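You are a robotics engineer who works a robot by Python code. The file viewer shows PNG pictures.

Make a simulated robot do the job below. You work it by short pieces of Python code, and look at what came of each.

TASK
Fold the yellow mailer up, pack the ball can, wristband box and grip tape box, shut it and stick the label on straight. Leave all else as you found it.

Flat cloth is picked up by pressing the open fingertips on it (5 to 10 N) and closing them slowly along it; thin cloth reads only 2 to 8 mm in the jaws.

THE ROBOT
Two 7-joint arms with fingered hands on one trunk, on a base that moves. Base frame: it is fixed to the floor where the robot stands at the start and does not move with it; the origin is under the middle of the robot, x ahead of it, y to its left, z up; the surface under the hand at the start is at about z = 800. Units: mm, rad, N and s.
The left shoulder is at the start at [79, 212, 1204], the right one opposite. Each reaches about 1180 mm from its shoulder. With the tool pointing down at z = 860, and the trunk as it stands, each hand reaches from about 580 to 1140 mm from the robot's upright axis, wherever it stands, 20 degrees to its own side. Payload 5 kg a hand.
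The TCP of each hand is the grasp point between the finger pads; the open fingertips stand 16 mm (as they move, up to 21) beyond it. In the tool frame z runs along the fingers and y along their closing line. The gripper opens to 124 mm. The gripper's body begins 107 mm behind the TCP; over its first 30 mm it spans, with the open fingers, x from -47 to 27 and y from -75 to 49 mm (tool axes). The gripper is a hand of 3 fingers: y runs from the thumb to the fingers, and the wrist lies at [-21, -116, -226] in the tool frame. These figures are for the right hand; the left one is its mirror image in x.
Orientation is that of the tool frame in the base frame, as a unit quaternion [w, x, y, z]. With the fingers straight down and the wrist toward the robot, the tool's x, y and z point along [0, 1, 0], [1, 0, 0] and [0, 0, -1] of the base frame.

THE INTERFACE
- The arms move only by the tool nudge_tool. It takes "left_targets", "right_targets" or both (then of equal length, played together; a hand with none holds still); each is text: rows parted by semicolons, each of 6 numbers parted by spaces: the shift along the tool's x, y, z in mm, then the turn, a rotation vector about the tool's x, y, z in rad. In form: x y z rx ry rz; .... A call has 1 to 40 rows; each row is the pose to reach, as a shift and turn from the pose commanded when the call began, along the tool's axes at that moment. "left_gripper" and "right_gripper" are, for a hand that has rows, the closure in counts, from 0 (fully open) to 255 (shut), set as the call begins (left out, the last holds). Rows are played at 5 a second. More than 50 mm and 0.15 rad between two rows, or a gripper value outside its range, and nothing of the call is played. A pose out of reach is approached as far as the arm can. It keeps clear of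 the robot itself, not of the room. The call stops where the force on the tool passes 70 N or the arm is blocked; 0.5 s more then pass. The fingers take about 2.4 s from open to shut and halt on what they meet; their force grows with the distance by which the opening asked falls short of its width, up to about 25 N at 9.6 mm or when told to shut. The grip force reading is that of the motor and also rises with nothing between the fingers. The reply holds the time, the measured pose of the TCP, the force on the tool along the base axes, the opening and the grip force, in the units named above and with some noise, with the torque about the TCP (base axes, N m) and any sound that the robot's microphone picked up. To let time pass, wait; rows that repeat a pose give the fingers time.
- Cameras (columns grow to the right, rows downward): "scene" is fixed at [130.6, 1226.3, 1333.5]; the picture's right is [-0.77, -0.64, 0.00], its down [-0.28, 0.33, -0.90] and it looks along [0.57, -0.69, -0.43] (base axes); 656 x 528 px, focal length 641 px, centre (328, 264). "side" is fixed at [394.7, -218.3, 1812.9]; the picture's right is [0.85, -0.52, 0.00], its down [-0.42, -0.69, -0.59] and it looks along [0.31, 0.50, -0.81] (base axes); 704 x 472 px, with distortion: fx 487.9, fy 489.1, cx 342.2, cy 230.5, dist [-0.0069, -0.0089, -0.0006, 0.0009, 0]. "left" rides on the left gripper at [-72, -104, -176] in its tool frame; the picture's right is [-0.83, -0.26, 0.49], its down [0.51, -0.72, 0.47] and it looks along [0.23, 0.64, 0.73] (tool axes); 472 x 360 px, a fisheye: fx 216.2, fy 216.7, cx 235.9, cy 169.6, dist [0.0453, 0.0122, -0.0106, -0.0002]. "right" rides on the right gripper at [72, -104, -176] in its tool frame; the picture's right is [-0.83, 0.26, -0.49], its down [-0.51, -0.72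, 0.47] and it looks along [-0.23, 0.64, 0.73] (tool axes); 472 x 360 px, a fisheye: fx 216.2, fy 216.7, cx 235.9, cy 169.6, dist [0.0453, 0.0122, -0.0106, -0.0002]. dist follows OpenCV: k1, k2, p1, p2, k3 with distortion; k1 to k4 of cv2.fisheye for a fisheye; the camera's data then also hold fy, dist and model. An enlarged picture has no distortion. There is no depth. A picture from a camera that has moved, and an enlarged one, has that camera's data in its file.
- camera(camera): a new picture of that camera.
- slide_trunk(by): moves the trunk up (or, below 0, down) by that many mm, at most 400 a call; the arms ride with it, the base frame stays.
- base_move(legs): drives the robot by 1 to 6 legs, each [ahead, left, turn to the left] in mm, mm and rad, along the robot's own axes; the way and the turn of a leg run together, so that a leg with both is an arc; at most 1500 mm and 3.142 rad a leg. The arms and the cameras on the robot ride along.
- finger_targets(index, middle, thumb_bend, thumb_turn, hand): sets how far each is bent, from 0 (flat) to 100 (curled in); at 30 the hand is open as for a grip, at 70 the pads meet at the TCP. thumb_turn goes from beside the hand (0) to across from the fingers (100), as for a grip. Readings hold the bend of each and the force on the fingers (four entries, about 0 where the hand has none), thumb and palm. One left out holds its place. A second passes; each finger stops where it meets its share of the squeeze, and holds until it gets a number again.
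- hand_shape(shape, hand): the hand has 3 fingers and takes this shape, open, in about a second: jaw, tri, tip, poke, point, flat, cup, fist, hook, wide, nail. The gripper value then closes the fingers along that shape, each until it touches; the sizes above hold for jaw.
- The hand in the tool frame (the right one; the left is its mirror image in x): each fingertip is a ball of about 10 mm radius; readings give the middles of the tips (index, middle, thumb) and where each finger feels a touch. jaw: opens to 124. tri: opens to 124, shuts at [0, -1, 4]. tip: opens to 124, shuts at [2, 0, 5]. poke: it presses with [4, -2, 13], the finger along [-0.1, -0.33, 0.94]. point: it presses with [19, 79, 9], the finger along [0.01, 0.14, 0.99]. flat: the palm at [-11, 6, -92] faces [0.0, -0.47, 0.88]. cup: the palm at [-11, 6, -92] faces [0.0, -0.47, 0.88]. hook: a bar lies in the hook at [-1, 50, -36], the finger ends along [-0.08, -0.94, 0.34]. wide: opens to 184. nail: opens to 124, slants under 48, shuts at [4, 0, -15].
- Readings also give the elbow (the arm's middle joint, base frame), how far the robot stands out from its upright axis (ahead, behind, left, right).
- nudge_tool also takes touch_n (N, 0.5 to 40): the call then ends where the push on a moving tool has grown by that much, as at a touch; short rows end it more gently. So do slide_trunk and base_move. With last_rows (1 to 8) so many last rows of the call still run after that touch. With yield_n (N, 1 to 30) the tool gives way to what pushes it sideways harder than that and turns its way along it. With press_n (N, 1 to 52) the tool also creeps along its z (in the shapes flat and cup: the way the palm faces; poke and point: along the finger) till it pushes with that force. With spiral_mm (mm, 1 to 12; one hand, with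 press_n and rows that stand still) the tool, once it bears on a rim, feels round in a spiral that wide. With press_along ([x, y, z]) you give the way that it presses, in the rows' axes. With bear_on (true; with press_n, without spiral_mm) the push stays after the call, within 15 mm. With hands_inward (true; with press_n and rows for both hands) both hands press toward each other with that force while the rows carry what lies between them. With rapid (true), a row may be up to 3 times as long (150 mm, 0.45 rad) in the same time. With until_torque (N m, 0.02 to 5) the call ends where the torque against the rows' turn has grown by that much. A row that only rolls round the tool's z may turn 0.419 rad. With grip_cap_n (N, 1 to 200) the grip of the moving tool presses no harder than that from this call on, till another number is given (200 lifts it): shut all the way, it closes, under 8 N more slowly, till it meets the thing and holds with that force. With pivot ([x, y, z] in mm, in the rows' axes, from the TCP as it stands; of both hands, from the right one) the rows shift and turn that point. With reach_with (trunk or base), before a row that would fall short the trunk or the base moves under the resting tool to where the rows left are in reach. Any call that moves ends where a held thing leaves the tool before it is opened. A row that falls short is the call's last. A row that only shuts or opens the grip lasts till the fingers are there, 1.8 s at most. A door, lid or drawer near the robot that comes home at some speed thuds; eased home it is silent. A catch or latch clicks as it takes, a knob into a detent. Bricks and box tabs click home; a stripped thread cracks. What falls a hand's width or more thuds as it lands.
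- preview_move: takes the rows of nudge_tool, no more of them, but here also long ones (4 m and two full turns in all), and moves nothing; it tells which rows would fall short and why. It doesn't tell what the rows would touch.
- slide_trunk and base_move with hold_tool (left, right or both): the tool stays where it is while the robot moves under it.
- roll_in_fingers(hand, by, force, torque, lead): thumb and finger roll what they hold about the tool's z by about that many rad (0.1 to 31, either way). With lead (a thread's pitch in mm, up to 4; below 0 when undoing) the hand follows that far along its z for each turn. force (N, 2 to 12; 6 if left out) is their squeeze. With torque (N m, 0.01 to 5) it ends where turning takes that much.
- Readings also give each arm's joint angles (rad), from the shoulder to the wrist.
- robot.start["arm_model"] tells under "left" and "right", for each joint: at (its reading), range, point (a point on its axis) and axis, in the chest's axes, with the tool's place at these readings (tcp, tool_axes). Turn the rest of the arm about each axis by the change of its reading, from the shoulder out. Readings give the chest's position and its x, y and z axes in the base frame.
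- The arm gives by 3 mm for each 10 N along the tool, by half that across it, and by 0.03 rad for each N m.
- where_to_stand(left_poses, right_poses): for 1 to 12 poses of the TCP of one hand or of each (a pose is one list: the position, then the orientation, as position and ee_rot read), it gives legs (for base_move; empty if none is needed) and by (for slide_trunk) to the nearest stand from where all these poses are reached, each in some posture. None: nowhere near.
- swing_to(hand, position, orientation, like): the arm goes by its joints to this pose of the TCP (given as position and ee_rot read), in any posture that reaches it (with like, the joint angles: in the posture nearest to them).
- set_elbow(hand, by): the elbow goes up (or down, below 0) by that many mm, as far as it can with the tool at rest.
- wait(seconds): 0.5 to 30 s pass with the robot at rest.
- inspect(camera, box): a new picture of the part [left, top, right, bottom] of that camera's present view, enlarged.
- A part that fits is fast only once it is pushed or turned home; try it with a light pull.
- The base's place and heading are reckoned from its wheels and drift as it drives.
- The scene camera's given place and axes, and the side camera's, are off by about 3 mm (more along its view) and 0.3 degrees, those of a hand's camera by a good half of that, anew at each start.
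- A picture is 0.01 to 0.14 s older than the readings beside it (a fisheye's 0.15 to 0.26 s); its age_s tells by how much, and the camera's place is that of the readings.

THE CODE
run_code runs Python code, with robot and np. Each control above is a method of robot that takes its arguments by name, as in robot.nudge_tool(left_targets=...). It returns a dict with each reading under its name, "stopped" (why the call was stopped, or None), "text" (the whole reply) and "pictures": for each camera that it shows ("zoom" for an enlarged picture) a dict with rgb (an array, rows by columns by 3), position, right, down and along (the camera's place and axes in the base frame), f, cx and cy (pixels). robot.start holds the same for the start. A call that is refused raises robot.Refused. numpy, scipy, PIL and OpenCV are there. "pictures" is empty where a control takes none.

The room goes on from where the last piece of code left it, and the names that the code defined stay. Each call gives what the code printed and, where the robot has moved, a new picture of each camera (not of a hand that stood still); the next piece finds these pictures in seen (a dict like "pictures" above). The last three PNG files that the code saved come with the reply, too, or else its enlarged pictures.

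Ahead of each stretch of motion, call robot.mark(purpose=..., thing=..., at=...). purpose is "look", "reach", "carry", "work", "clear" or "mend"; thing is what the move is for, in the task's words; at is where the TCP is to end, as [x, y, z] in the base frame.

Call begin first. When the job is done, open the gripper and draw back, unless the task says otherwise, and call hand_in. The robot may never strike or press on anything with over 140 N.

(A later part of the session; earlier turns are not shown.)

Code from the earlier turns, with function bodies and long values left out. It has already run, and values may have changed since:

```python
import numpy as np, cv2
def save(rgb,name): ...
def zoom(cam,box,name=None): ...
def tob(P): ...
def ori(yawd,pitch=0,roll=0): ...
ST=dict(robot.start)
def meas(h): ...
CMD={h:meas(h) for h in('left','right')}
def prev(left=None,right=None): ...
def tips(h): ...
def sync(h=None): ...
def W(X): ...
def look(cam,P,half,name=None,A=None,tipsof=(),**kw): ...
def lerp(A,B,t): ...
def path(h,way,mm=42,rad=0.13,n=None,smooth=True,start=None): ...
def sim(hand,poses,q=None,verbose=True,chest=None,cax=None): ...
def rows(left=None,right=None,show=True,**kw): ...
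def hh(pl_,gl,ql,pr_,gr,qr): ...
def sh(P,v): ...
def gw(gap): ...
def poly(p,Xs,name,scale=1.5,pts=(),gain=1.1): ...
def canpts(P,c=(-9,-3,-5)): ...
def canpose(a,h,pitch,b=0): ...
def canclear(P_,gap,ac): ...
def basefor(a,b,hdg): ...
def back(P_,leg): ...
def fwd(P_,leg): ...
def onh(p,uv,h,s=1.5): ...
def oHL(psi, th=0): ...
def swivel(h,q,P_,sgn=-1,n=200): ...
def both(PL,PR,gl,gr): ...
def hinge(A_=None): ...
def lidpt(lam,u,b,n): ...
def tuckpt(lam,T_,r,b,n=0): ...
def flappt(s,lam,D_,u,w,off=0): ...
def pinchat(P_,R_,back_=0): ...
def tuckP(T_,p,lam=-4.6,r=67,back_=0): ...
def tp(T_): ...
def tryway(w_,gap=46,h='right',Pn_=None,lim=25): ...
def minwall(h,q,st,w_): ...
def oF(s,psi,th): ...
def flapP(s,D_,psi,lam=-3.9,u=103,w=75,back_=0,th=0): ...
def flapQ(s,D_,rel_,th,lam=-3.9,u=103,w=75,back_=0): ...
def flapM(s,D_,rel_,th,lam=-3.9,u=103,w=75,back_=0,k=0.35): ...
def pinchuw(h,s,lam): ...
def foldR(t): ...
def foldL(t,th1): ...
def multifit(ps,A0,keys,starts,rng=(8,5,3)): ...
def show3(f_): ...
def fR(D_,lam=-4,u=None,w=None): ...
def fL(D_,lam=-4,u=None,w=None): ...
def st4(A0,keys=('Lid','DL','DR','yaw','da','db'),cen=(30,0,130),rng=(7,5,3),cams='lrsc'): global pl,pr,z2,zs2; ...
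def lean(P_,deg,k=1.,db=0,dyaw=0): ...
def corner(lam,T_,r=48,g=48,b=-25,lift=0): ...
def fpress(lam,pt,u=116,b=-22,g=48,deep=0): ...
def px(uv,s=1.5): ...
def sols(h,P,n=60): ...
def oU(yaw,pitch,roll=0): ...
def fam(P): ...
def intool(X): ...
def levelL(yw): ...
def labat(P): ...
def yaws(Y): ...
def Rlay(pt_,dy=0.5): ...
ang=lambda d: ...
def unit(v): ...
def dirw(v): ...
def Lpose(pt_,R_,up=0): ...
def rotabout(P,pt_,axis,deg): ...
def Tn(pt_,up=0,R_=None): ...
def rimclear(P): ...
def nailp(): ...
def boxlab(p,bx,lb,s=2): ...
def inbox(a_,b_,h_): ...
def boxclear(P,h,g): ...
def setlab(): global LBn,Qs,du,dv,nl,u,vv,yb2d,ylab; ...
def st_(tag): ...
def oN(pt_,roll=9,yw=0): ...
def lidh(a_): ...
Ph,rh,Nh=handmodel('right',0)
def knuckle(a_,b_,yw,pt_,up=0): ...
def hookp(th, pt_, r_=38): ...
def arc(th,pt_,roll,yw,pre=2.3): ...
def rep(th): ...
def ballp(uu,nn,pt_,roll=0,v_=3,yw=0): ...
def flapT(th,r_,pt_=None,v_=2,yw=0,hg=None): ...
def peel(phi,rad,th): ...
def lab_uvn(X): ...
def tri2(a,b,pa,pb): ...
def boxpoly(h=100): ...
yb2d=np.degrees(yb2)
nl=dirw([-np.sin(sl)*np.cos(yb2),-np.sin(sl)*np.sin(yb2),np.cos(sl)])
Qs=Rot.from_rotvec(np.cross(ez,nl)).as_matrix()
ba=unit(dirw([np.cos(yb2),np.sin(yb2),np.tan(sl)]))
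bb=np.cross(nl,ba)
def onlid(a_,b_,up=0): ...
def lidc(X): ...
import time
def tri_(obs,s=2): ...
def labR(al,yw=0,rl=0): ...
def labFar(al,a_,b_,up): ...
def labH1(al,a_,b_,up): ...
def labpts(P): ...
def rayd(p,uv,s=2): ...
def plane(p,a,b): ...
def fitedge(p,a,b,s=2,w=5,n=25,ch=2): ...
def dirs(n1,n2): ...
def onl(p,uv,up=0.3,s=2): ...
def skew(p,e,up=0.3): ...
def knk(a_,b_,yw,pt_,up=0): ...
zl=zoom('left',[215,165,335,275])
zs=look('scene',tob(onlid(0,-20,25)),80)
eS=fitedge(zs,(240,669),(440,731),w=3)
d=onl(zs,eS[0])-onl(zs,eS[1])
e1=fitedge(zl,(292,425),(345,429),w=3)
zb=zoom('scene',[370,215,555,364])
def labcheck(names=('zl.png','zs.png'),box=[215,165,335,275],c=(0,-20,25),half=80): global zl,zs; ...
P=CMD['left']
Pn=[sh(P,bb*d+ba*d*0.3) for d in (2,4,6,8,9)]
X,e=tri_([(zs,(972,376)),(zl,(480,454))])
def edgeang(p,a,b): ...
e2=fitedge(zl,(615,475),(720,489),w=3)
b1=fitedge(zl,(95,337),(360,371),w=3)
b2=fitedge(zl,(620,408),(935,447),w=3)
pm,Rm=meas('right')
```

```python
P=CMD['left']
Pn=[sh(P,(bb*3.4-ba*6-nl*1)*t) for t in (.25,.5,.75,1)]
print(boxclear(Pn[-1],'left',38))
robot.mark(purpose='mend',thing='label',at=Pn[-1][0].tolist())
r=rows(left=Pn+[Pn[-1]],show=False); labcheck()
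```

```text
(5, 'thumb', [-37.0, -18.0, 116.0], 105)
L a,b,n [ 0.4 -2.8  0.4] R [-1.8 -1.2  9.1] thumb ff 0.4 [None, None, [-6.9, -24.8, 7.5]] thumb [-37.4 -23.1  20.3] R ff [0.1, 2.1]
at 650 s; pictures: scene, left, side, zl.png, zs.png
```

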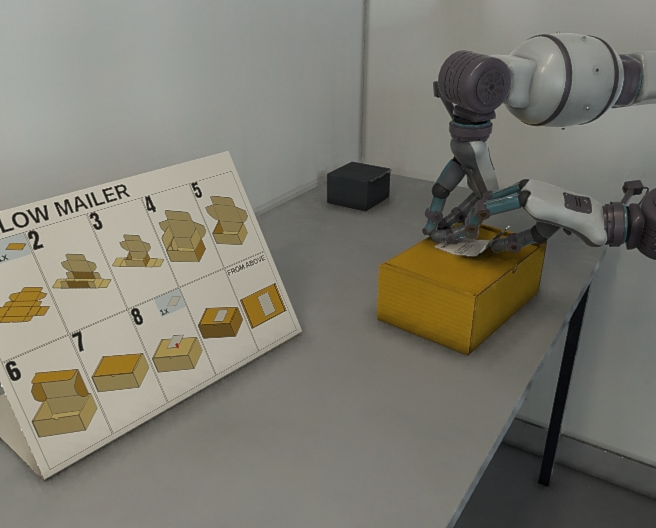

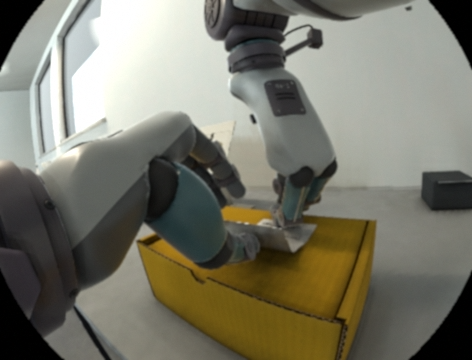

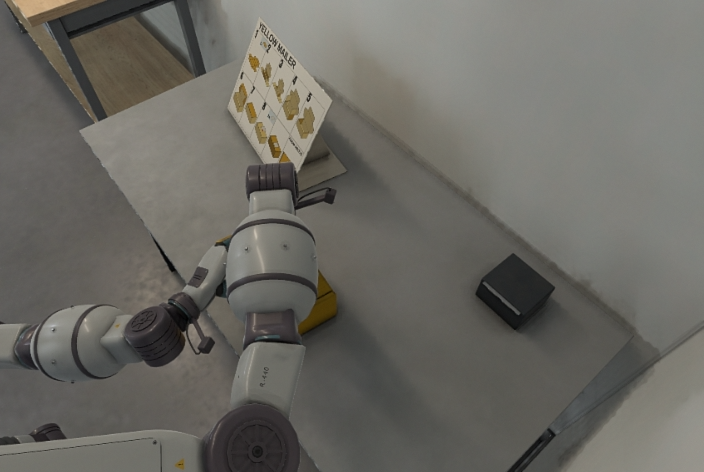

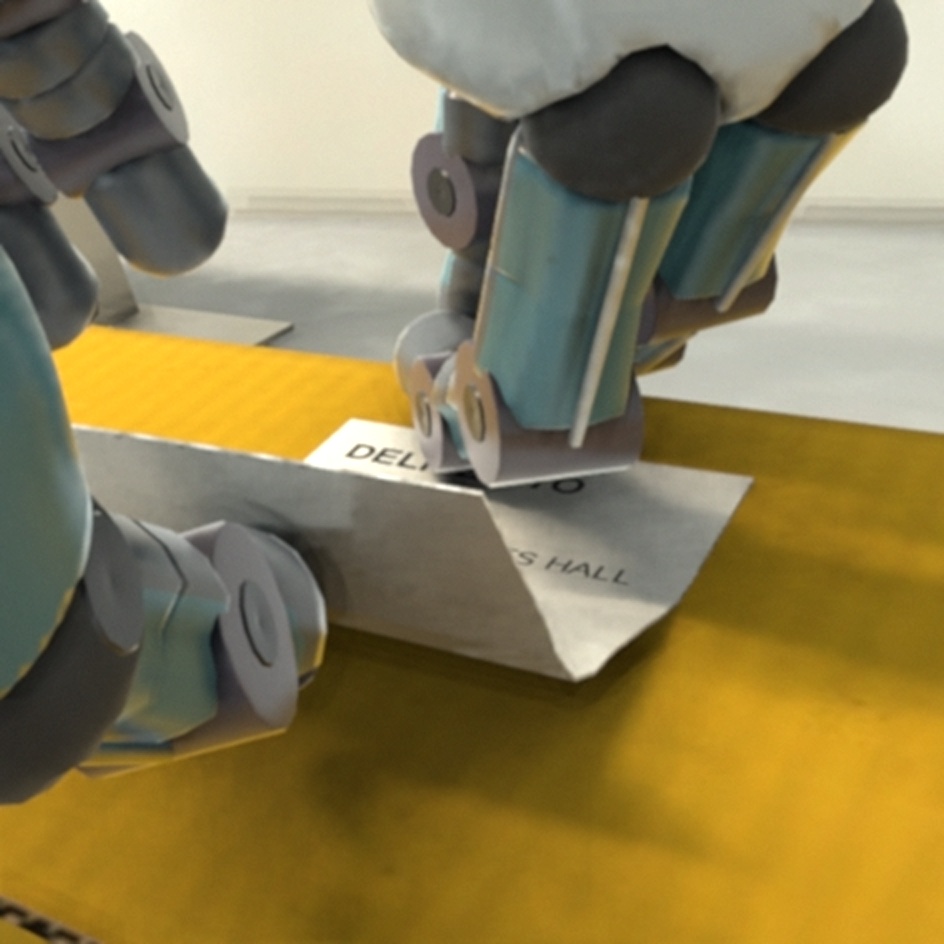

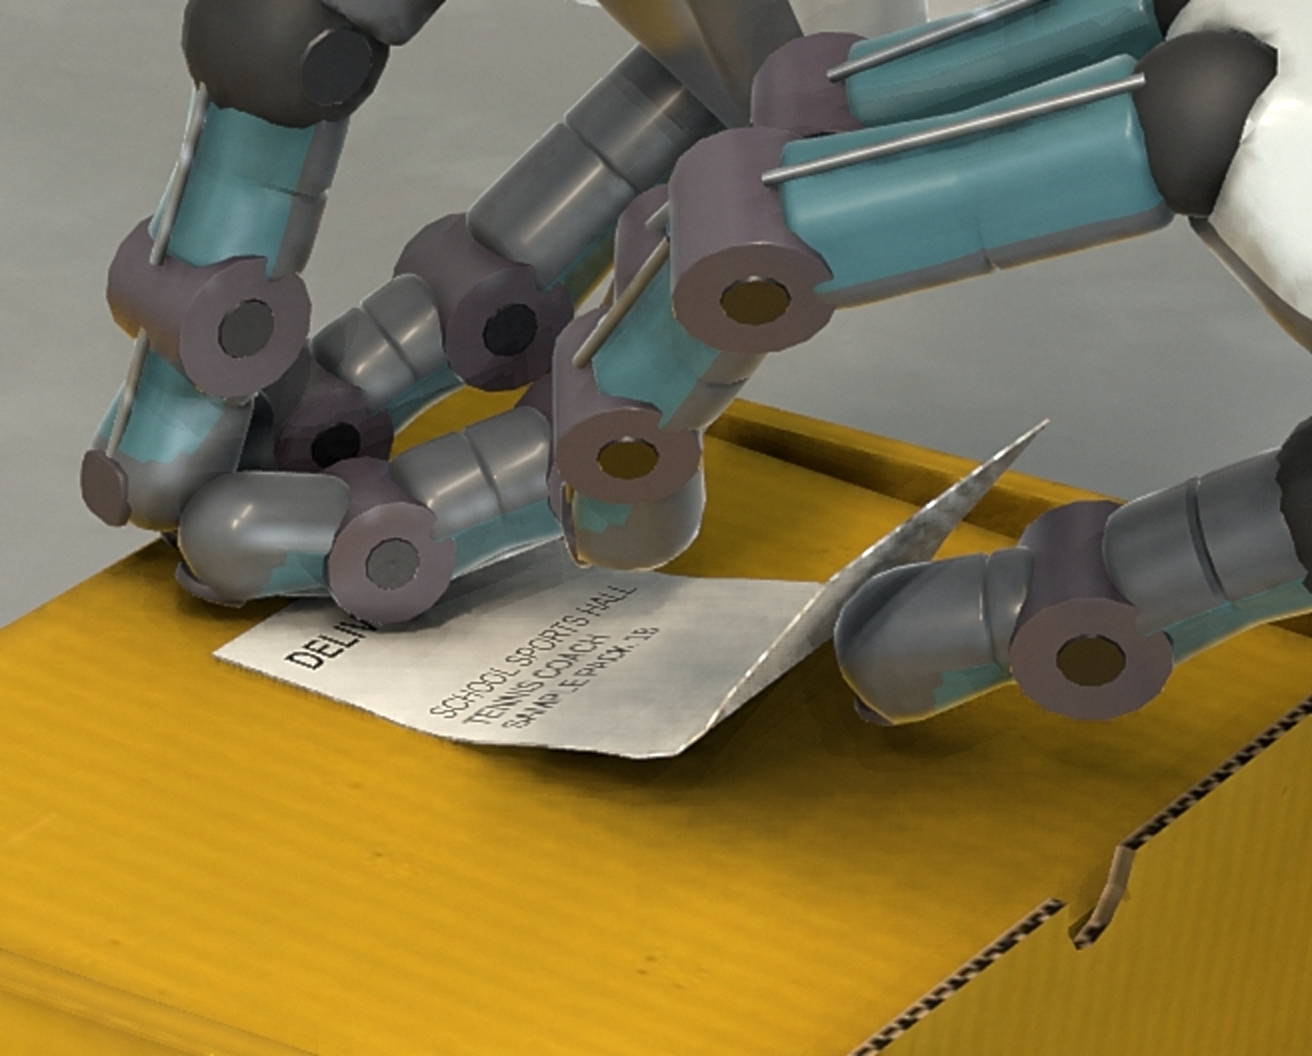

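```python
print('FL scene',lidc(onl(zs,(212,656))),'FL left',lidc(onl(zl,(351,419))),'FR left',lidc(onl(zl,(753,478))))
e1=fitedge(zl,(356,419),(410,427),w=3); e2=fitedge(zl,(645,463),(748,477),w=3); b1=fitedge(zl,(100,327),(390,363),w=3); b2=fitedge(zl,(650,398),(935,432),w=3)
print('left cam far edge',skew(zl,((e1[0]+e1[1])/2,(e2[0]+e2[1])/2)),'back edge',skew(zl,((b1[0]+b1[1])/2,(b2[0]+b2[1])/2),-1))
print('text',edgeang(zs,(447,718),(635,590)), skew(zs,((447,718),(635,590))))
X,e=tri_([(zs,(1048,420)),(zl,(483,492))]); print('NR',lidc(X),e)
X,e=tri_([(zs,(822,583)),(zl,(578,681))]); print('H1R',lidc(X),e)
X,e=tri_([(zs,(690,577)),(zl,(675,608))]); print('H2R',lidc(X),e)
print(ST['left_fingertips'])
```

```text
FL scene [50.9 17.8  0.3] FL left [52.6 18.2  0.3] FR left [ 54.4 -57.6   0.3]
left cam far edge 1.36 back edge -0.04
text (2.04, 0.62) 1.29
NR [-38.1 -62.2  43.1] [[-2.0, -5.0], [-2.0, 7.0]]
H1R [-11.4 -57.7   5.8] [[6.0, 13.0], [4.0, -16.0]]
H2R [ 12.6 -60.2   0.5] [[-1.0, -3.0], [-1.0, 4.0]]
[[-9.0, 29.4, 5.4], [15.8, 28.7, 4.9], [-1.2, -33.0, 2.5]]
at 650 s; pictures: none, as the robot has not moved
```

```python
c1=np.array([-16.3,20.7,-6.4]); c2=np.array([-16.3,39,-33.1])
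def pin2(a_,b_,yw,pt_,up=0):
    R_=Qs@oU(yb2d+yw,pt_); return (onlid(a_,b_,9.3+up)-R_@c1,R_)
Lsurf=np.array([onlid(a_,b_,n_) for b_ in np.linspace(-60,17,20) for a_,n_ in zip(np.r_[np.linspace(0,-20,8),np.linspace(-20,-39,8)],np.r_[np.linspace(2,6,8),np.linspace(6,42,8)])])
qr=np.array(ST['right_joint angles']); qL=np.array(ST['left_joint angles'])
for yw in (48,55,62):
    P=pin2(42,-5,yw,53.5); q,mw,m6,es=minwall('right',qr,meas('right'),[sh(P,nl*8),P])
    X=P[0]+Ph@P[1].T; D=np.linalg.norm(X[:,None]-Lsurf[None],axis=2).min(1)-rh
    print(yw,'wall',int(mw),'flap',D.min().round(),Ph[D.argmin()].round(),hh(meas('left'),38,qL,P,0,q),lidc(P[0]+P[1]@c2),es[-1],q.round(2))
```

```text
48 wall 166 flap 3.0 [-14.  46. -51.] (26, 'thumb', 'middle') [ 20.4 -29.   10.5] (-354, -402, 333) [ 1.17  0.76 -1.12  1.79  0.98 -1.34 -2.81]
55 wall 162 flap 7.0 [-14.  46. -51.] (34, 'thumb', 'middle') [ 23.5 -31.5  10.5] (-355, -405, 337) [ 1.18  0.77 -1.12  1.77  1.02 -1.32 -2.96]
62 wall 149 flap 11.0 [-14.  46. -51.] (40, 'thumb', 'middle') [ 26.9 -33.6  10.5] (-331, -422, 410) [ 1.42  0.82 -1.45  1.75  1.19 -1.14 -2.97]
at 650 s; pictures: none, as the robot has not moved
```

```python
sync('right'); PP=pin2(42,-5,55,53.5)
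P0=CMD['right']
Pr_=path('right',[sh(P0,nl*9),sh(lerp(P0,PP,.5),nl*11),sh(PP,nl*8)],mm=20,rad=0.09)
print([round(float(min((P[0]+P[1]@c-onlid(0,0))@nl for c in(c1,c2))-9.5),1) for P in Pr_])
PLn=sh(CMD['left'],-bb*3); Pl_=[lerp(CMD['left'],PLn,min(1,(i+1)/1)) for i in range(len(Pr_))]
t=prev(left=Pl_,right=Pr_)['text']; assert t.startswith('every row'),t
robot.mark(purpose='work',thing='label',at=PP[0].tolist())
r=rows(left=Pl_,right=Pr_,grip_cap_n=25,show=False)
r=rows(right=[sh(PP,nl*d) for d in (5,3,1,-1,-3,-5,-7,-9)],touch_n=3,show=False); print(r['stopped'],(meas('right')[0]-PP[0])@nl)
sync('right'); P=CMD['right']
r=rows(right=[P]*6,press_n=18,press_along=(P[1].T@(-nl)).round(4).tolist(),bear_on=True)
print(ST['right_touch'],ST['right_fingertips']); labcheck()
```

```text
[10.3, 10.9, 10.6, 9.3, 7.8]
stopped in row 5 (right hand): the force on the tool changed by as much as was asked; the commanded pose now lies on the row's line, as far along as the tool got 1.2372525197379685
t 655.9 stopped: None ["right joints allow a turn about the tool's z of: [4.014, -0.873]", 'stops so far: 1']
  l tcp [-38.   -5.  137.4] F [ 0.7  0.4 -0.7] gap 38.8 ff [0.1, 0.1, 0.0, 0.0, 0.1, 0.0] elb [-569.  297.   79.] 
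     tips [[-14.4, 0.9, 157.0], [-21.5, 22.2, 146.6], [-53.1, -19.6, 115.4]]
  r tcp [ 49.7 -22.9 120.9] F [-1.7 -2.4 17.4] gap 0.0 ff [0.0, 17.1, 0.0, 0.1, 0.0, 0.0] elb [-355. -406.  335.] 
     tips [[55.9, -28.4, 115.5], [40.4, -9.8, 118.1], [50.7, -18.1, 122.7]]
[None, [-17.7, 27.1, -0.4], None] [[8.0, 4.1, 4.0], [-16.1, 0.8, 2.8], [-2.9, -3.8, 2.1]]
L a,b,n [ 0.6  0.6 -0.7] R [-0.2 -2.7 17.4] thumb ff 0.1 None thumb [-38.  -23.2  19.8] R ff [0.0, 17.1]
at 656 s; pictures: scene, right, side, zl.png, zs.png
```

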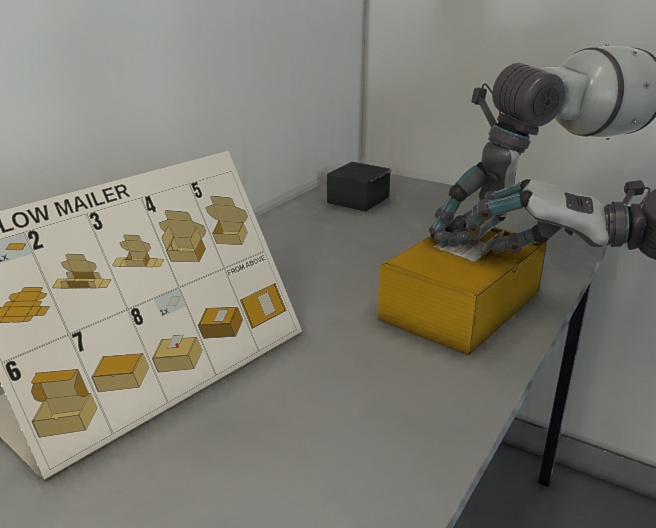

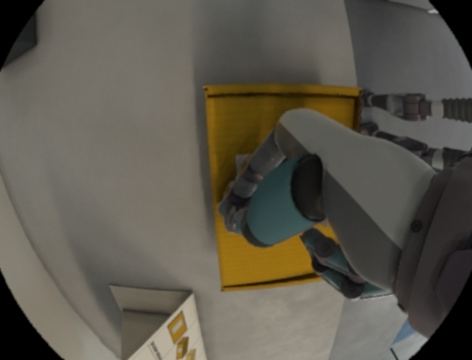

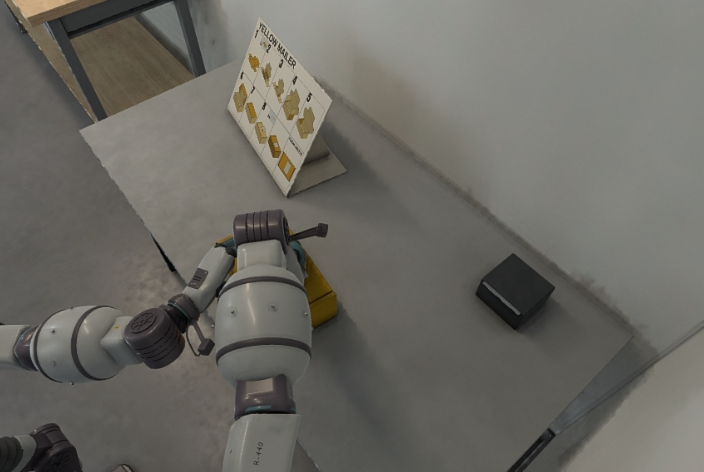

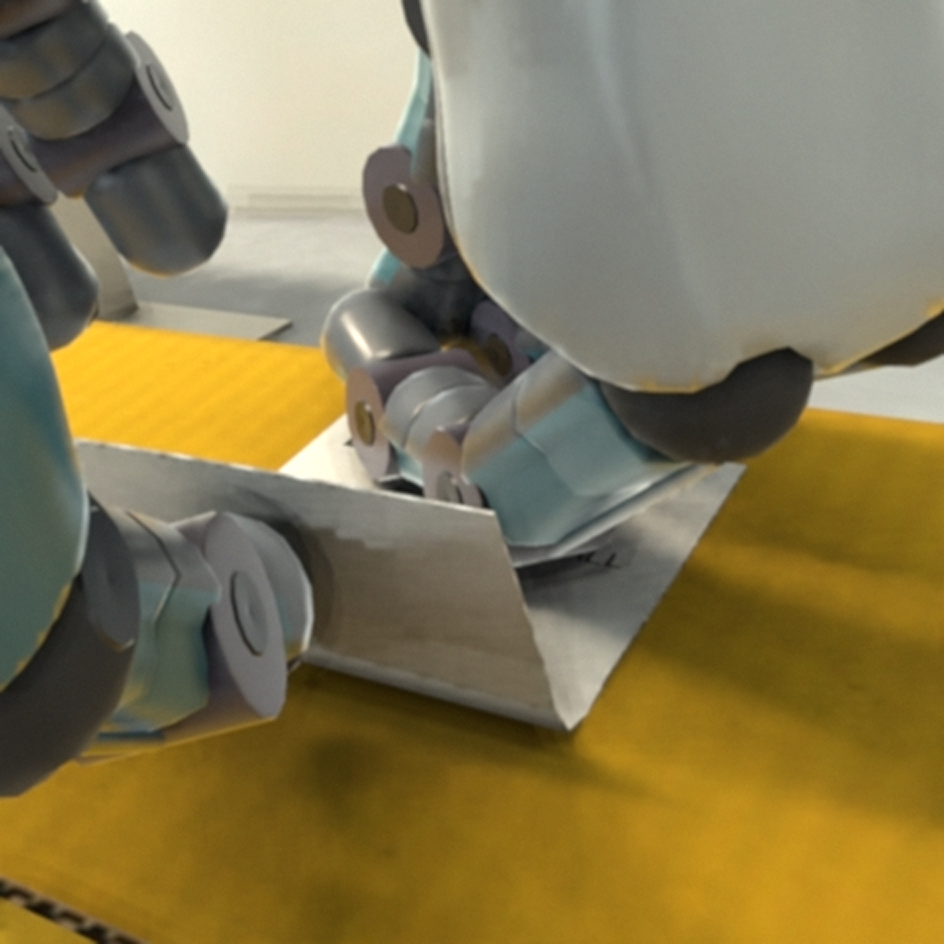

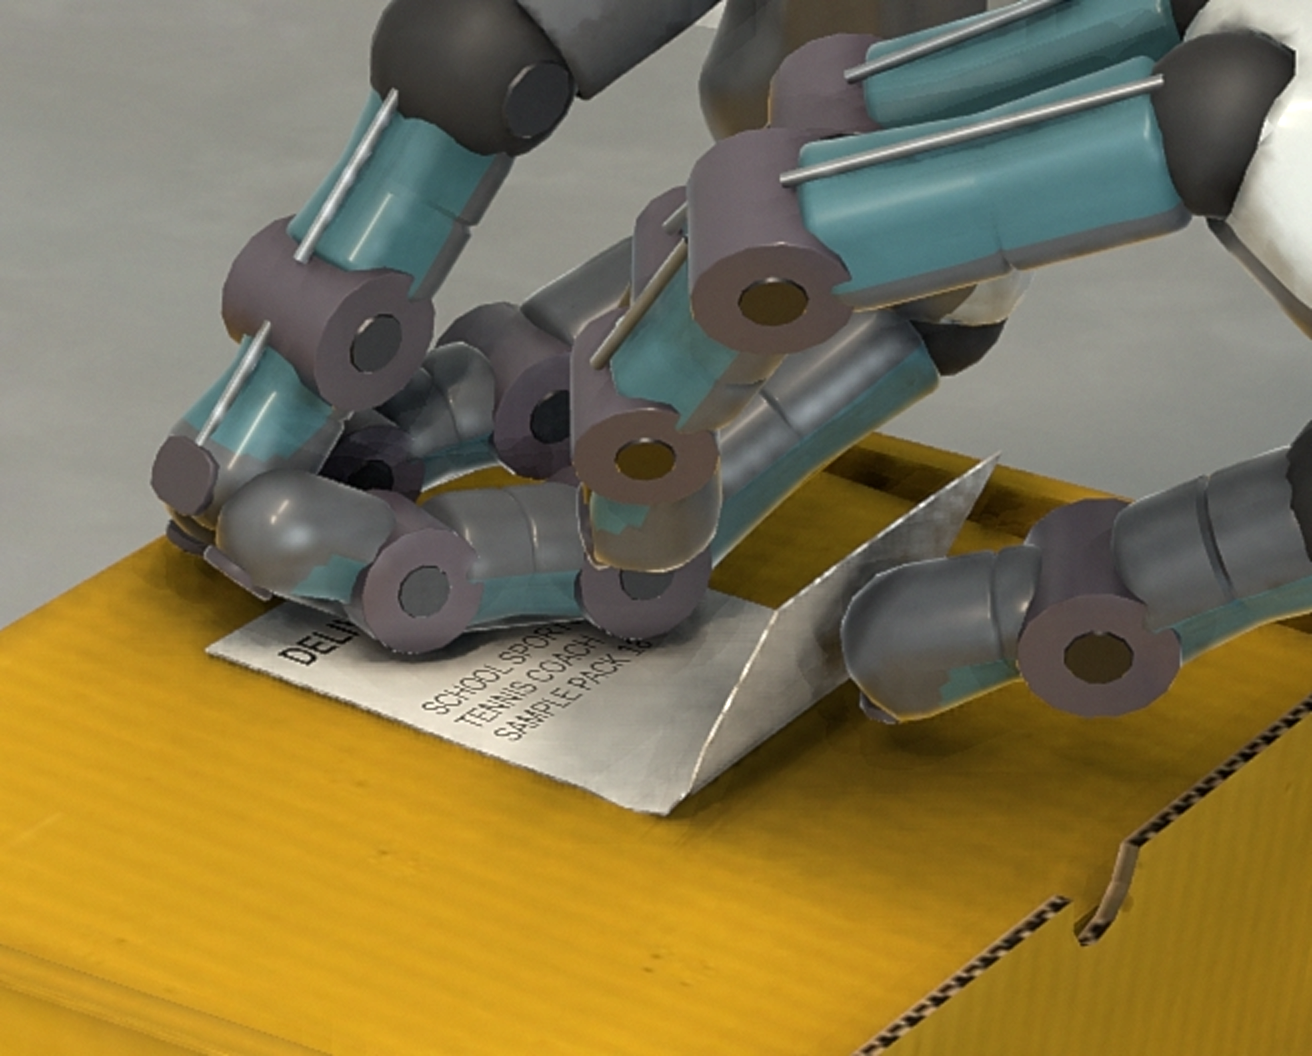

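```python
print('left edge',edgeang(zs,(215,655),(630,803)),'FL',lidc(onl(zs,(205,651))),'H1L',lidc(onl(zs,(660,814))))
print('right edge',edgeang(zl,(740,473),(590,703)))
b1=fitedge(zl,(100,322),(315,347),w=3); b2=fitedge(zl,(815,408),(938,422),w=3); print('back edge',skew(zl,((b1[0]+b1[1])/2,(b2[0]+b2[1])/2),-1))
bS=fitedge(zs,(8,625),(160,540),w=3); print('back edge scene',skew(zs,bS,-1))
zb=zoom('scene',[370,215,555,364]); poly(zb,[boxpoly(),boxpoly(0)],'zb2.png',scale=2,gain=1.4)
```

```text
left edge (-0.62, 0.24) FL [52.5 17.   0.3] H1L [-23.5  16.4   0.3]
right edge (1.99, 0.19)
back edge 0.66
back edge scene 0.32
at 656 s; pictures: zb2.png
```

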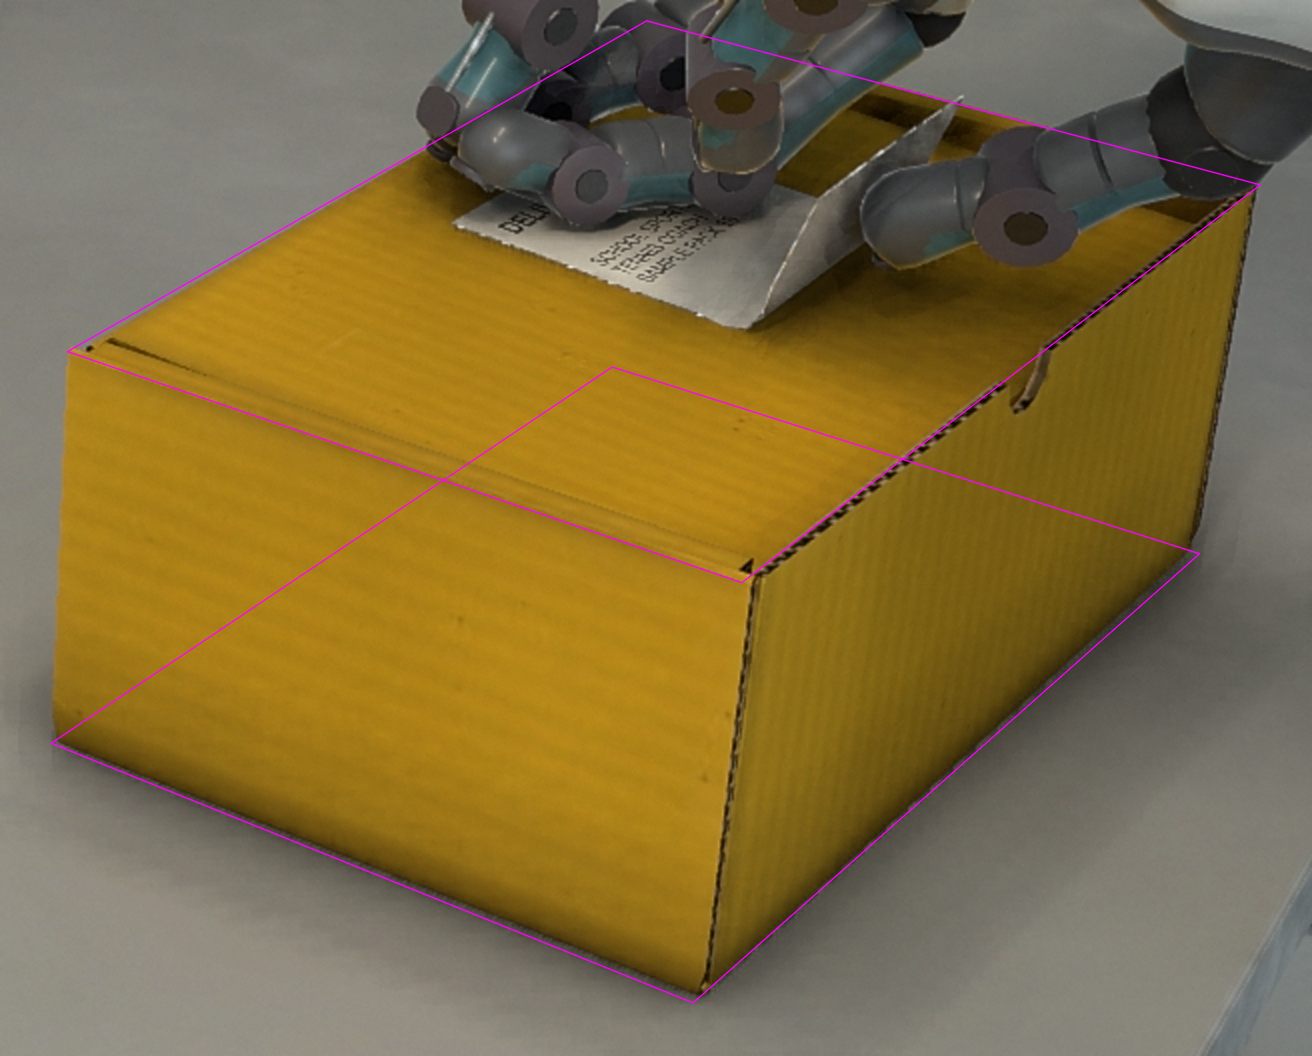

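```python
P=CMD['left']
Pn=[sh(P,-ba*a_+nl*n_) for a_,n_ in((5,0),(10,0),(16,0),(22,1),(28,3),(34,5),(41,9),(48,14))]
print([boxclear(p,'left',38)[0] for p in Pn])
robot.mark(purpose='clear',thing='label',at=Pn[-1][0].tolist())
r=rows(left=Pn,touch_n=4); labcheck(box=[215,165,345,295],c=(-15,-20,20),half=90)
```

```text
[5, 4, 4, 5, 6, 8, 12, 16]
t 659.1 stopped: None ["left joints allow a turn about the tool's z of: [6.109, -2.094]", 'stops so far: 1']
  l tcp [-84.8   6.7 147.4] F [ 0.6 -0.2 -0.3] gap 38.8 ff [0.1, 0.0, 0.0, 0.1, 0.1, 0.0] elb [-605.  311.   72.] 
     tips [[-61.2, 12.5, 167.0], [-68.3, 33.9, 156.6], [-99.9, -7.9, 125.4]]
  r tcp [ 50.  -22.3 122. ] F [-2.1 -1.2 16.3] gap 0.0 ff [0.1, 17.3, 0.1, 0.1, 0.0, 0.0] elb [-355. -404.  335.] 
     tips [[58.4, -29.0, 116.8], [40.8, -9.7, 119.5], [51.4, -18.4, 123.9]]
L a,b,n [ 0.6 -0.1 -0.3] R [-0.9 -1.7 16.4] thumb ff 0.1 None thumb [-85.6 -22.6  32.3] R ff [0.1, 17.3]
at 661 s; pictures: scene, left, side, zl.png, zs.png
```

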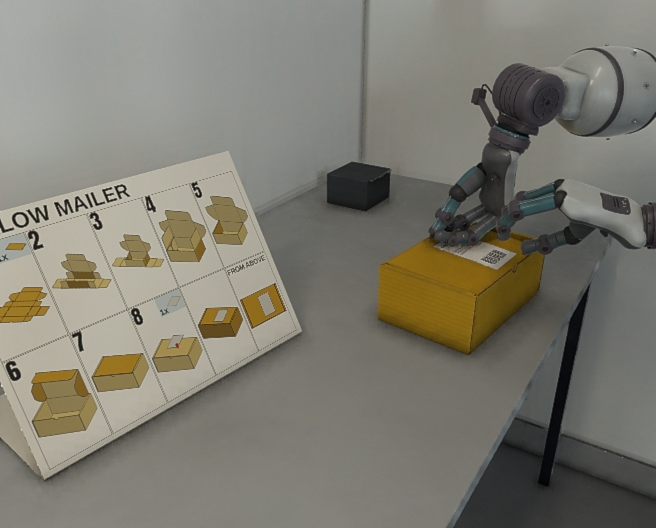

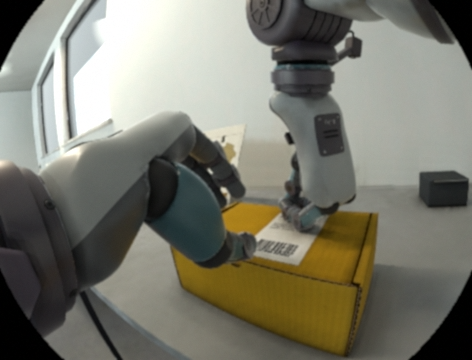

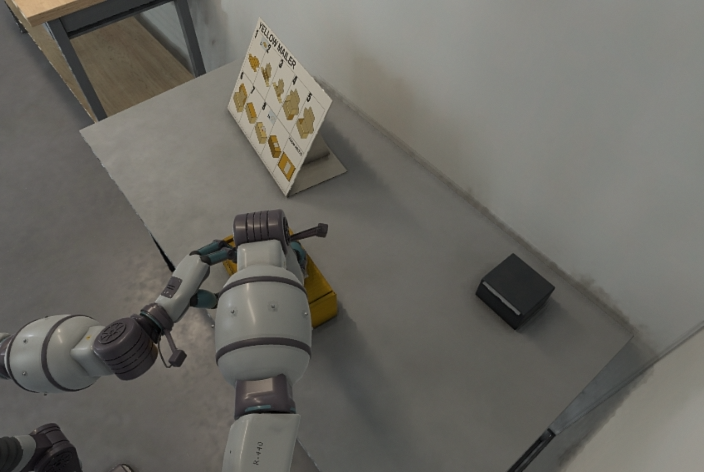

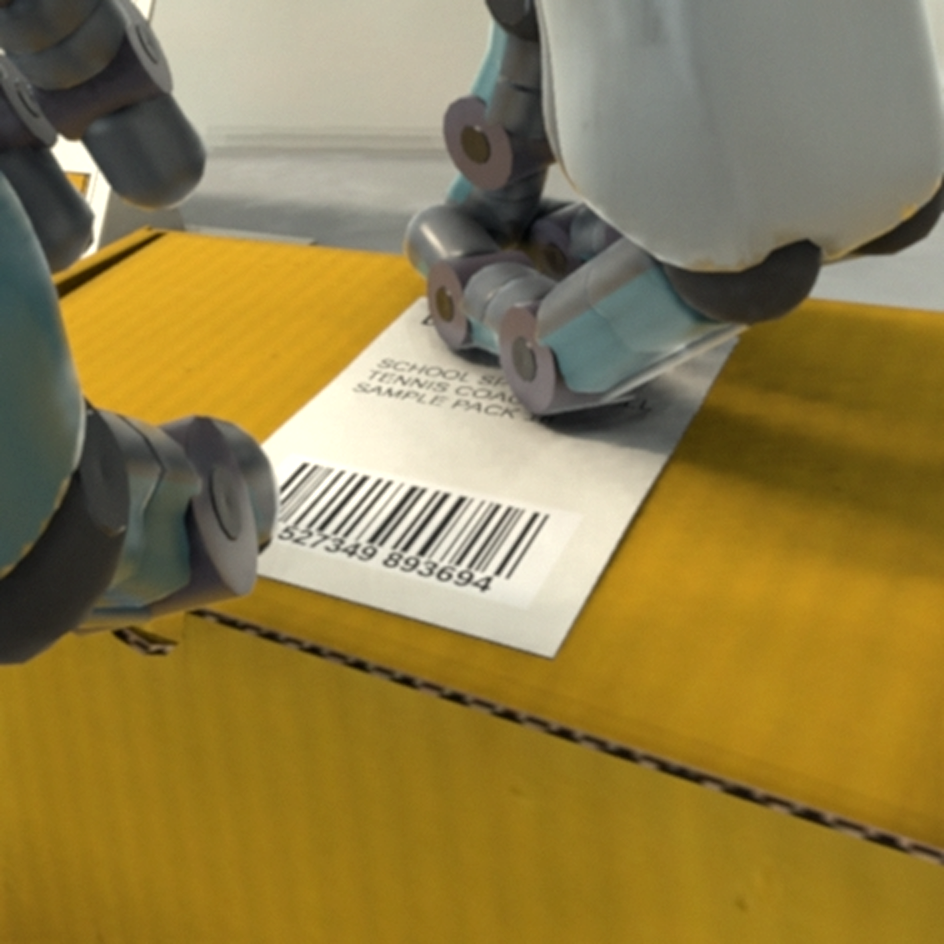

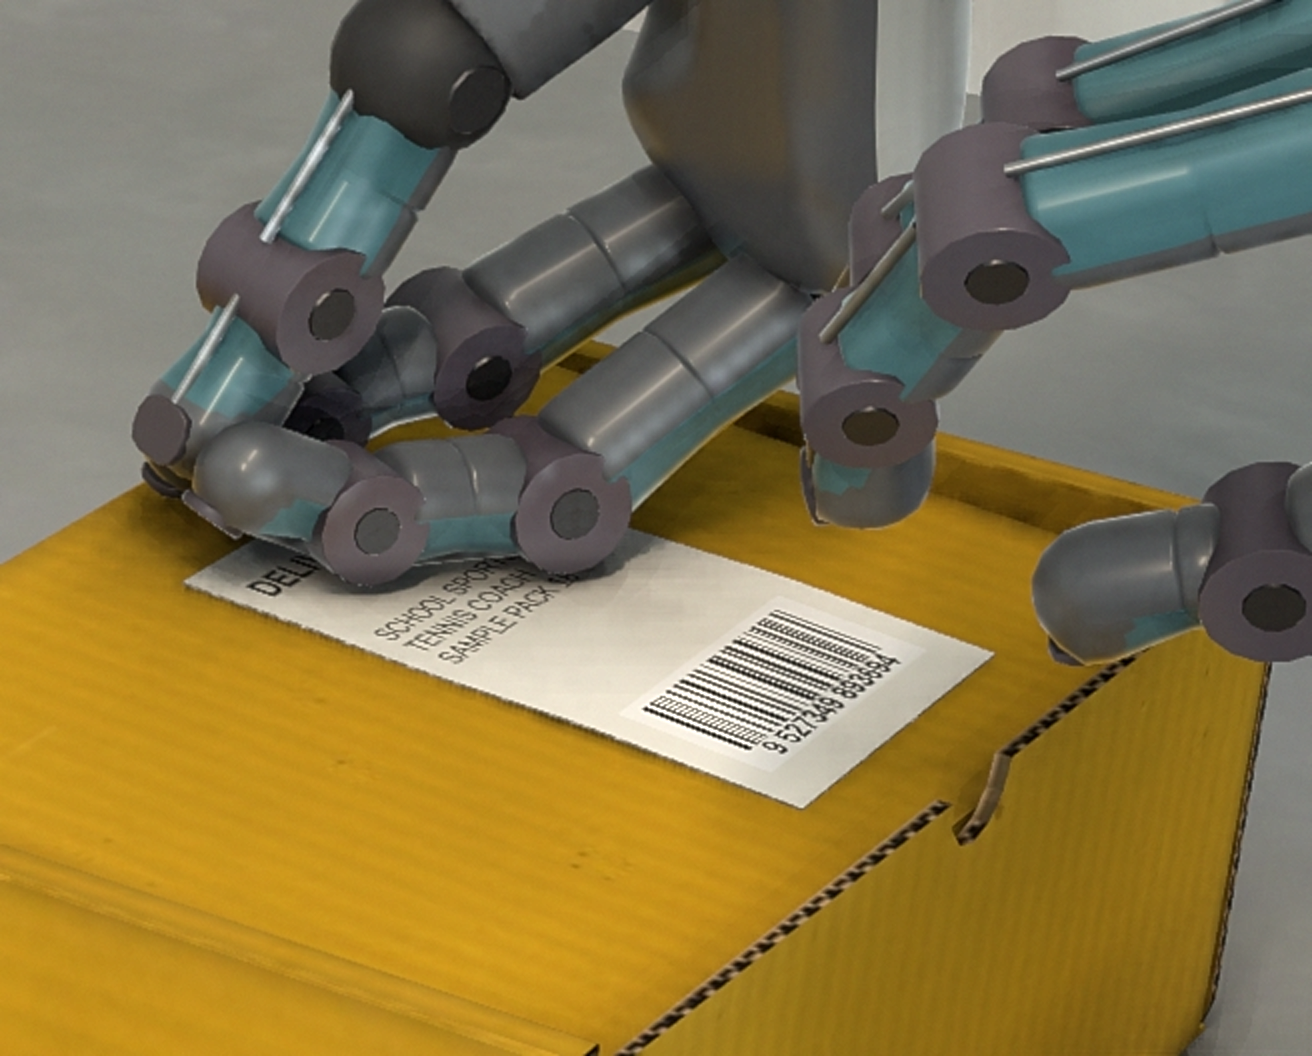

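```python
print('left edge',edgeang(zs,(195,587),(795,805)),'near edge',edgeang(zs,(810,803),(988,658)),'right edge',edgeang(zs,(640,533),(985,652)))
print([lidc(onl(zs,uv)) for uv in((184,582),(803,808),(995,655))])
print('left cam: right',edgeang(zl,(735,345),(557,652)),'near',edgeang(zl,(265,577),(548,657)))
pm,Rm=meas('right'); F=np.array(ST['right_force']); Tq=np.array(ST['right_ft_torque'])*1000
r0=np.cross(F,Tq)/(F@F); X=pm+r0; X=X-F*(((X-onlid(0,0))@nl)/(F@nl)); print('CoP',lidc(X),'hubs',lidc(pm+Rm@c1),lidc(pm+Rm@c2))
PLe=(W([-165,150,235]),ori(-10,48,0))
wl=[sh(CMD['left'],-ba*25+nl*25+bb*15),PLe]; Pl_=path('left',wl,rad=0.12); ql,_=sim('left',Pl_); print(len(Pl_),[boxclear(p,'left',110)[0] for p in Pl_])
qr=np.array(ST['right_joint angles']); st0=meas('right')
for a_ in (4.5,-33.5):
    P=pin2(a_,-8,55,53.5); qr,mw,m6,es=minwall('right',qr,st0,[sh(P,nl*12),P]); st0=P; print(a_,int(mw),es[-1],qr.round(2),hh(PLe,184,ql,P,0,qr))
    X=P[0]+Ph@P[1].T; Lc=np.array([lidc(x) for x in X]); m=(Lc[:,0]<-70); print(' over front wall',(Lc[m,2]-rh[m]).min() if m.any() else None)
```

```text
left edge (0.26, 0.47) near edge (1.56, 0.15) right edge (-0.5, 0.24)
[array([52.7, 16.4,  0.3]), array([-62.4,  16.9,   0.3]), array([-60.7, -57.1,   0.3])]
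left cam: right (2.07, 0.37) near (1.8, 0.07)
CoP [ 30.5 -19.2  -0. ] hubs [39.6 -7.3  8.6] [ 21.2 -33.9  10.3]
left q [ 0.38  0.61 -0.82  2.44 -0.63 -1.04  1.02] err 0.0 elbow [-606.  577.  147.] wrist [-403.  214.  300.] {'tab': 220, 'wall': 591, 'board': 521}
6 [44, 71, 93, 114, 136, 157]
4.5 148 (-372, -417, 335) [ 1.14  0.8  -1.13  1.86  1.   -1.33 -2.9 ] (136, 'index', 'arm')
 over front wall None
-33.5 138 (-384, -426, 332) [ 1.11  0.83 -1.14  1.96  0.96 -1.34 -2.83] (125, 'index', 'arm')
 over front wall 23.1
at 661 s; pictures: none, as the robot has not moved
```

```python
PLe=(W([-140,110,230]),ori(-10,48,0))
sync('right'); P0=CMD['right']; P2=pin2(4.5,-7,55,53.5)
wl=[sh(CMD['left'],-ba*22+nl*25+bb*15),PLe]; wr=[sh(P0,nl*19),sh(P2,nl*15),sh(P2,nl*7)]
n=7; Pl_=path('left',wl,n=n); Pr_=path('right',wr,n=n)
print([round(float((P[0]+P[1]@c1-onlid(0,0))@nl-9.3),1) for P in Pr_],[hh(a,110,None,b,0,None)[0] for a,b in zip(Pl_,Pr_)])
sim('left',Pl_); t=prev(left=Pl_,right=Pr_)['text']; assert t.startswith('every row'),t
robot.mark(purpose='work',thing='label',at=P2[0].tolist())
r=rows(left=Pl_,right=Pr_,left_gripper=gw(124),show=False)
def dab(P,n_):
    r=rows(right=[sh(P,nl*d) for d in (4,1,-2,-5,-8,-11)],touch_n=3,show=False); print(bool(r['stopped']),round((meas('right')[0]-P[0])@nl,1))
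    sync('right'); Q=CMD['right']
    r=rows(right=[Q]*6,press_n=n_,press_along=(Q[1].T@(-nl)).round(4).tolist(),show=False)
    pm,Rm=meas('right'); F=np.array(ST['right_force']); Tq=np.array(ST['right_ft_torque'])*1000
    X=pm+np.cross(F,Tq)/(F@F); X=X-F*(((X-onlid(0,0))@nl)/(F@nl)); print('F',np.round([F@ba,F@bb,F@nl],1),'CoP',lidc(X),'hubs',lidc(pm+Rm@c1),lidc(pm+Rm@c2),ST['right_finger forces'][:2])
dab(P2,14)
zs=look('scene',tob(onlid(-5,-20,15)),90); save(np.clip(cv2.resize(zs['rgb'],None,fx=2,fy=2,interpolation=cv2.INTER_CUBIC)*1.5,0,255),'zs.png')
```

```text
[7.2, 14.5, 16.8, 16.7, 15.7, 13.8, 7.0] [73, 81, 85, 87, 91, 96, 103]
left q [ 0.44  0.51 -0.86  2.36 -0.64 -1.05  0.98] err 0.0 elbow [-577.  533.  128.] wrist [-378.  174.  295.] {'tab': 214, 'wall': 584, 'board': 516}
True 1.0
F [ 1.5 -1.4 14.1] CoP [ 2.  -8.6 -0. ] hubs [ 4.3 -6.7  8.4] [-14.2 -33.2   9.6] [0.0, 14.1]
at 669 s; pictures: scene, right, left, side, zs.png
```

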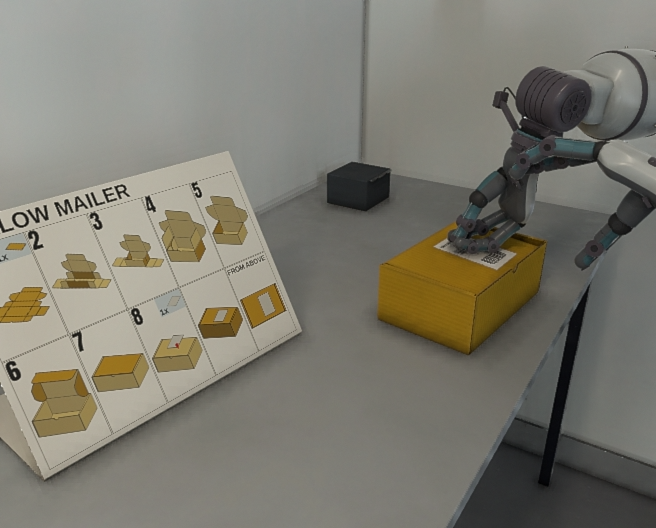

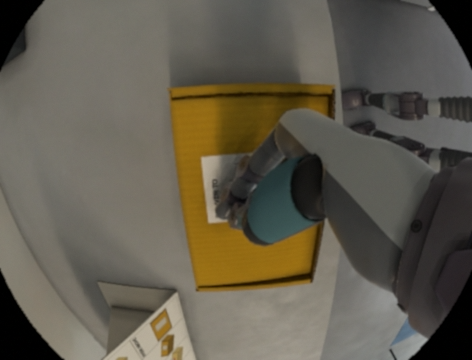

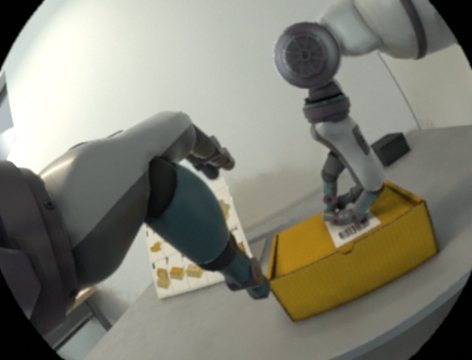

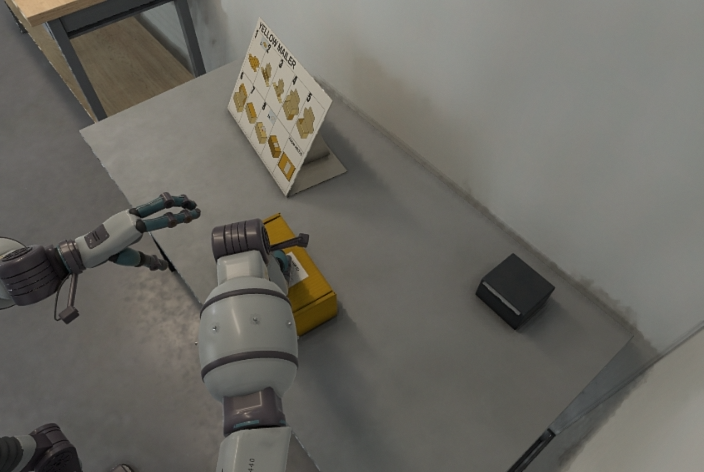

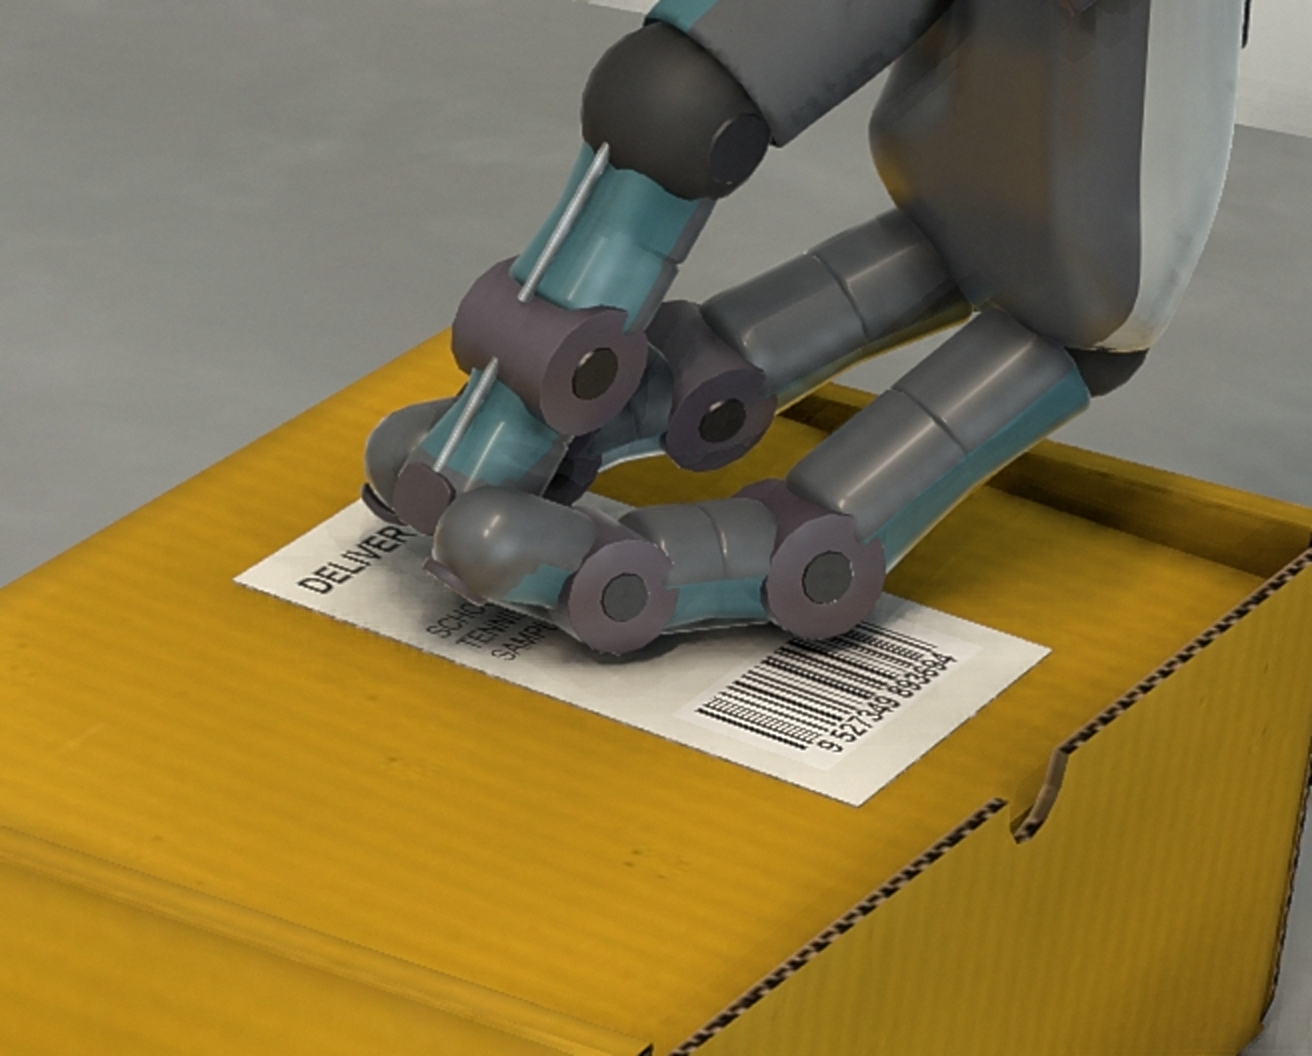

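```python
def cop():
    pm,Rm=meas('right'); F=np.array(ST['right_force']); Tq=np.array(ST['right_ft_torque'])*1000
    X=pm+np.cross(F,Tq)/(F@F); X=X-F*(((X-onlid(0,0))@nl)/(F@nl)); print('F',np.round([F@ba,F@bb,F@nl],1),'CoP',lidc(X),'hubs',lidc(pm+Rm@c1),lidc(pm+Rm@c2))
def rock(deg,n_):
    sync('right'); Q=CMD['right']; pv=Q[0]+Q[1]@((c1+c2)/2)-nl*9.5
    Pn=[rotabout(Q,pv,Q[1][:,0],deg*t) for t in (.33,.67,1,1,1,1)]
    r=rows(right=Pn,press_n=n_,press_along=(Q[1].T@(-nl)).round(4).tolist(),show=False); cop()
Rt=rotabout(P2,P2[0],P2[1][:,0],5)[1]; print(np.degrees(np.arccos(-Rt[:,2]@nl)))
assert np.degrees(np.arccos(-Rt[:,2]@nl))>57
robot.mark(purpose='work',thing='label',at=P2[0].tolist())
rock(5.5,13)
P1=sh(pin2(-33.5,-7,55,59),nl*2.3); sync('right')
Pr_=path('right',[sh(CMD['right'],nl*17),sh(P1,nl*14),sh(P1,nl*7)],n=4)
print([round(float(min((P[0]+P[1]@c-onlid(0,0))@nl for c in(c1,c2))-9.5),1) for P in Pr_]); sim('right',Pr_)
robot.mark(purpose='work',thing='label',at=P1[0].tolist())
r=rows(right=Pr_,show=False)
dab(P1,11); rock(-6,11)
zs=look('scene',tob(onlid(-15,-20,15)),90); save(np.clip(cv2.resize(zs['rgb'],None,fx=2,fy=2,interpolation=cv2.INTER_CUBIC)*1.5,0,255),'zs.png')
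```

```text
58.49917390715994
F [ 4.  -0.2 11.1] CoP [-23.4 -36.5   0. ] hubs [ 4.7 -9.  11.7] [-13.9 -35.5  10.1]
[13.9, 16.2, 14.7, 7.2]
right q [ 1.07  0.87 -1.11  2.01  0.92 -1.25 -2.81] err 0.2 elbow [-398. -442.  330.] wrist [-148.  -77.  340.] {'tab': 247, 'wall': 122, 'board': 418}
True 2.2
F [ 1.   0.1 10.8] CoP [-51.7 -39.2   0. ] hubs [-32.   -8.5  12.1] [-50.6 -34.9  10.4] [0.0, 10.7]
F [ 0.8  0.3 10.9] CoP [-33.8  -7.7   0. ] hubs [-31.6  -7.4  10.5] [-50.1 -34.   11.8]
at 679 s; pictures: scene, right, side, zs.png
```

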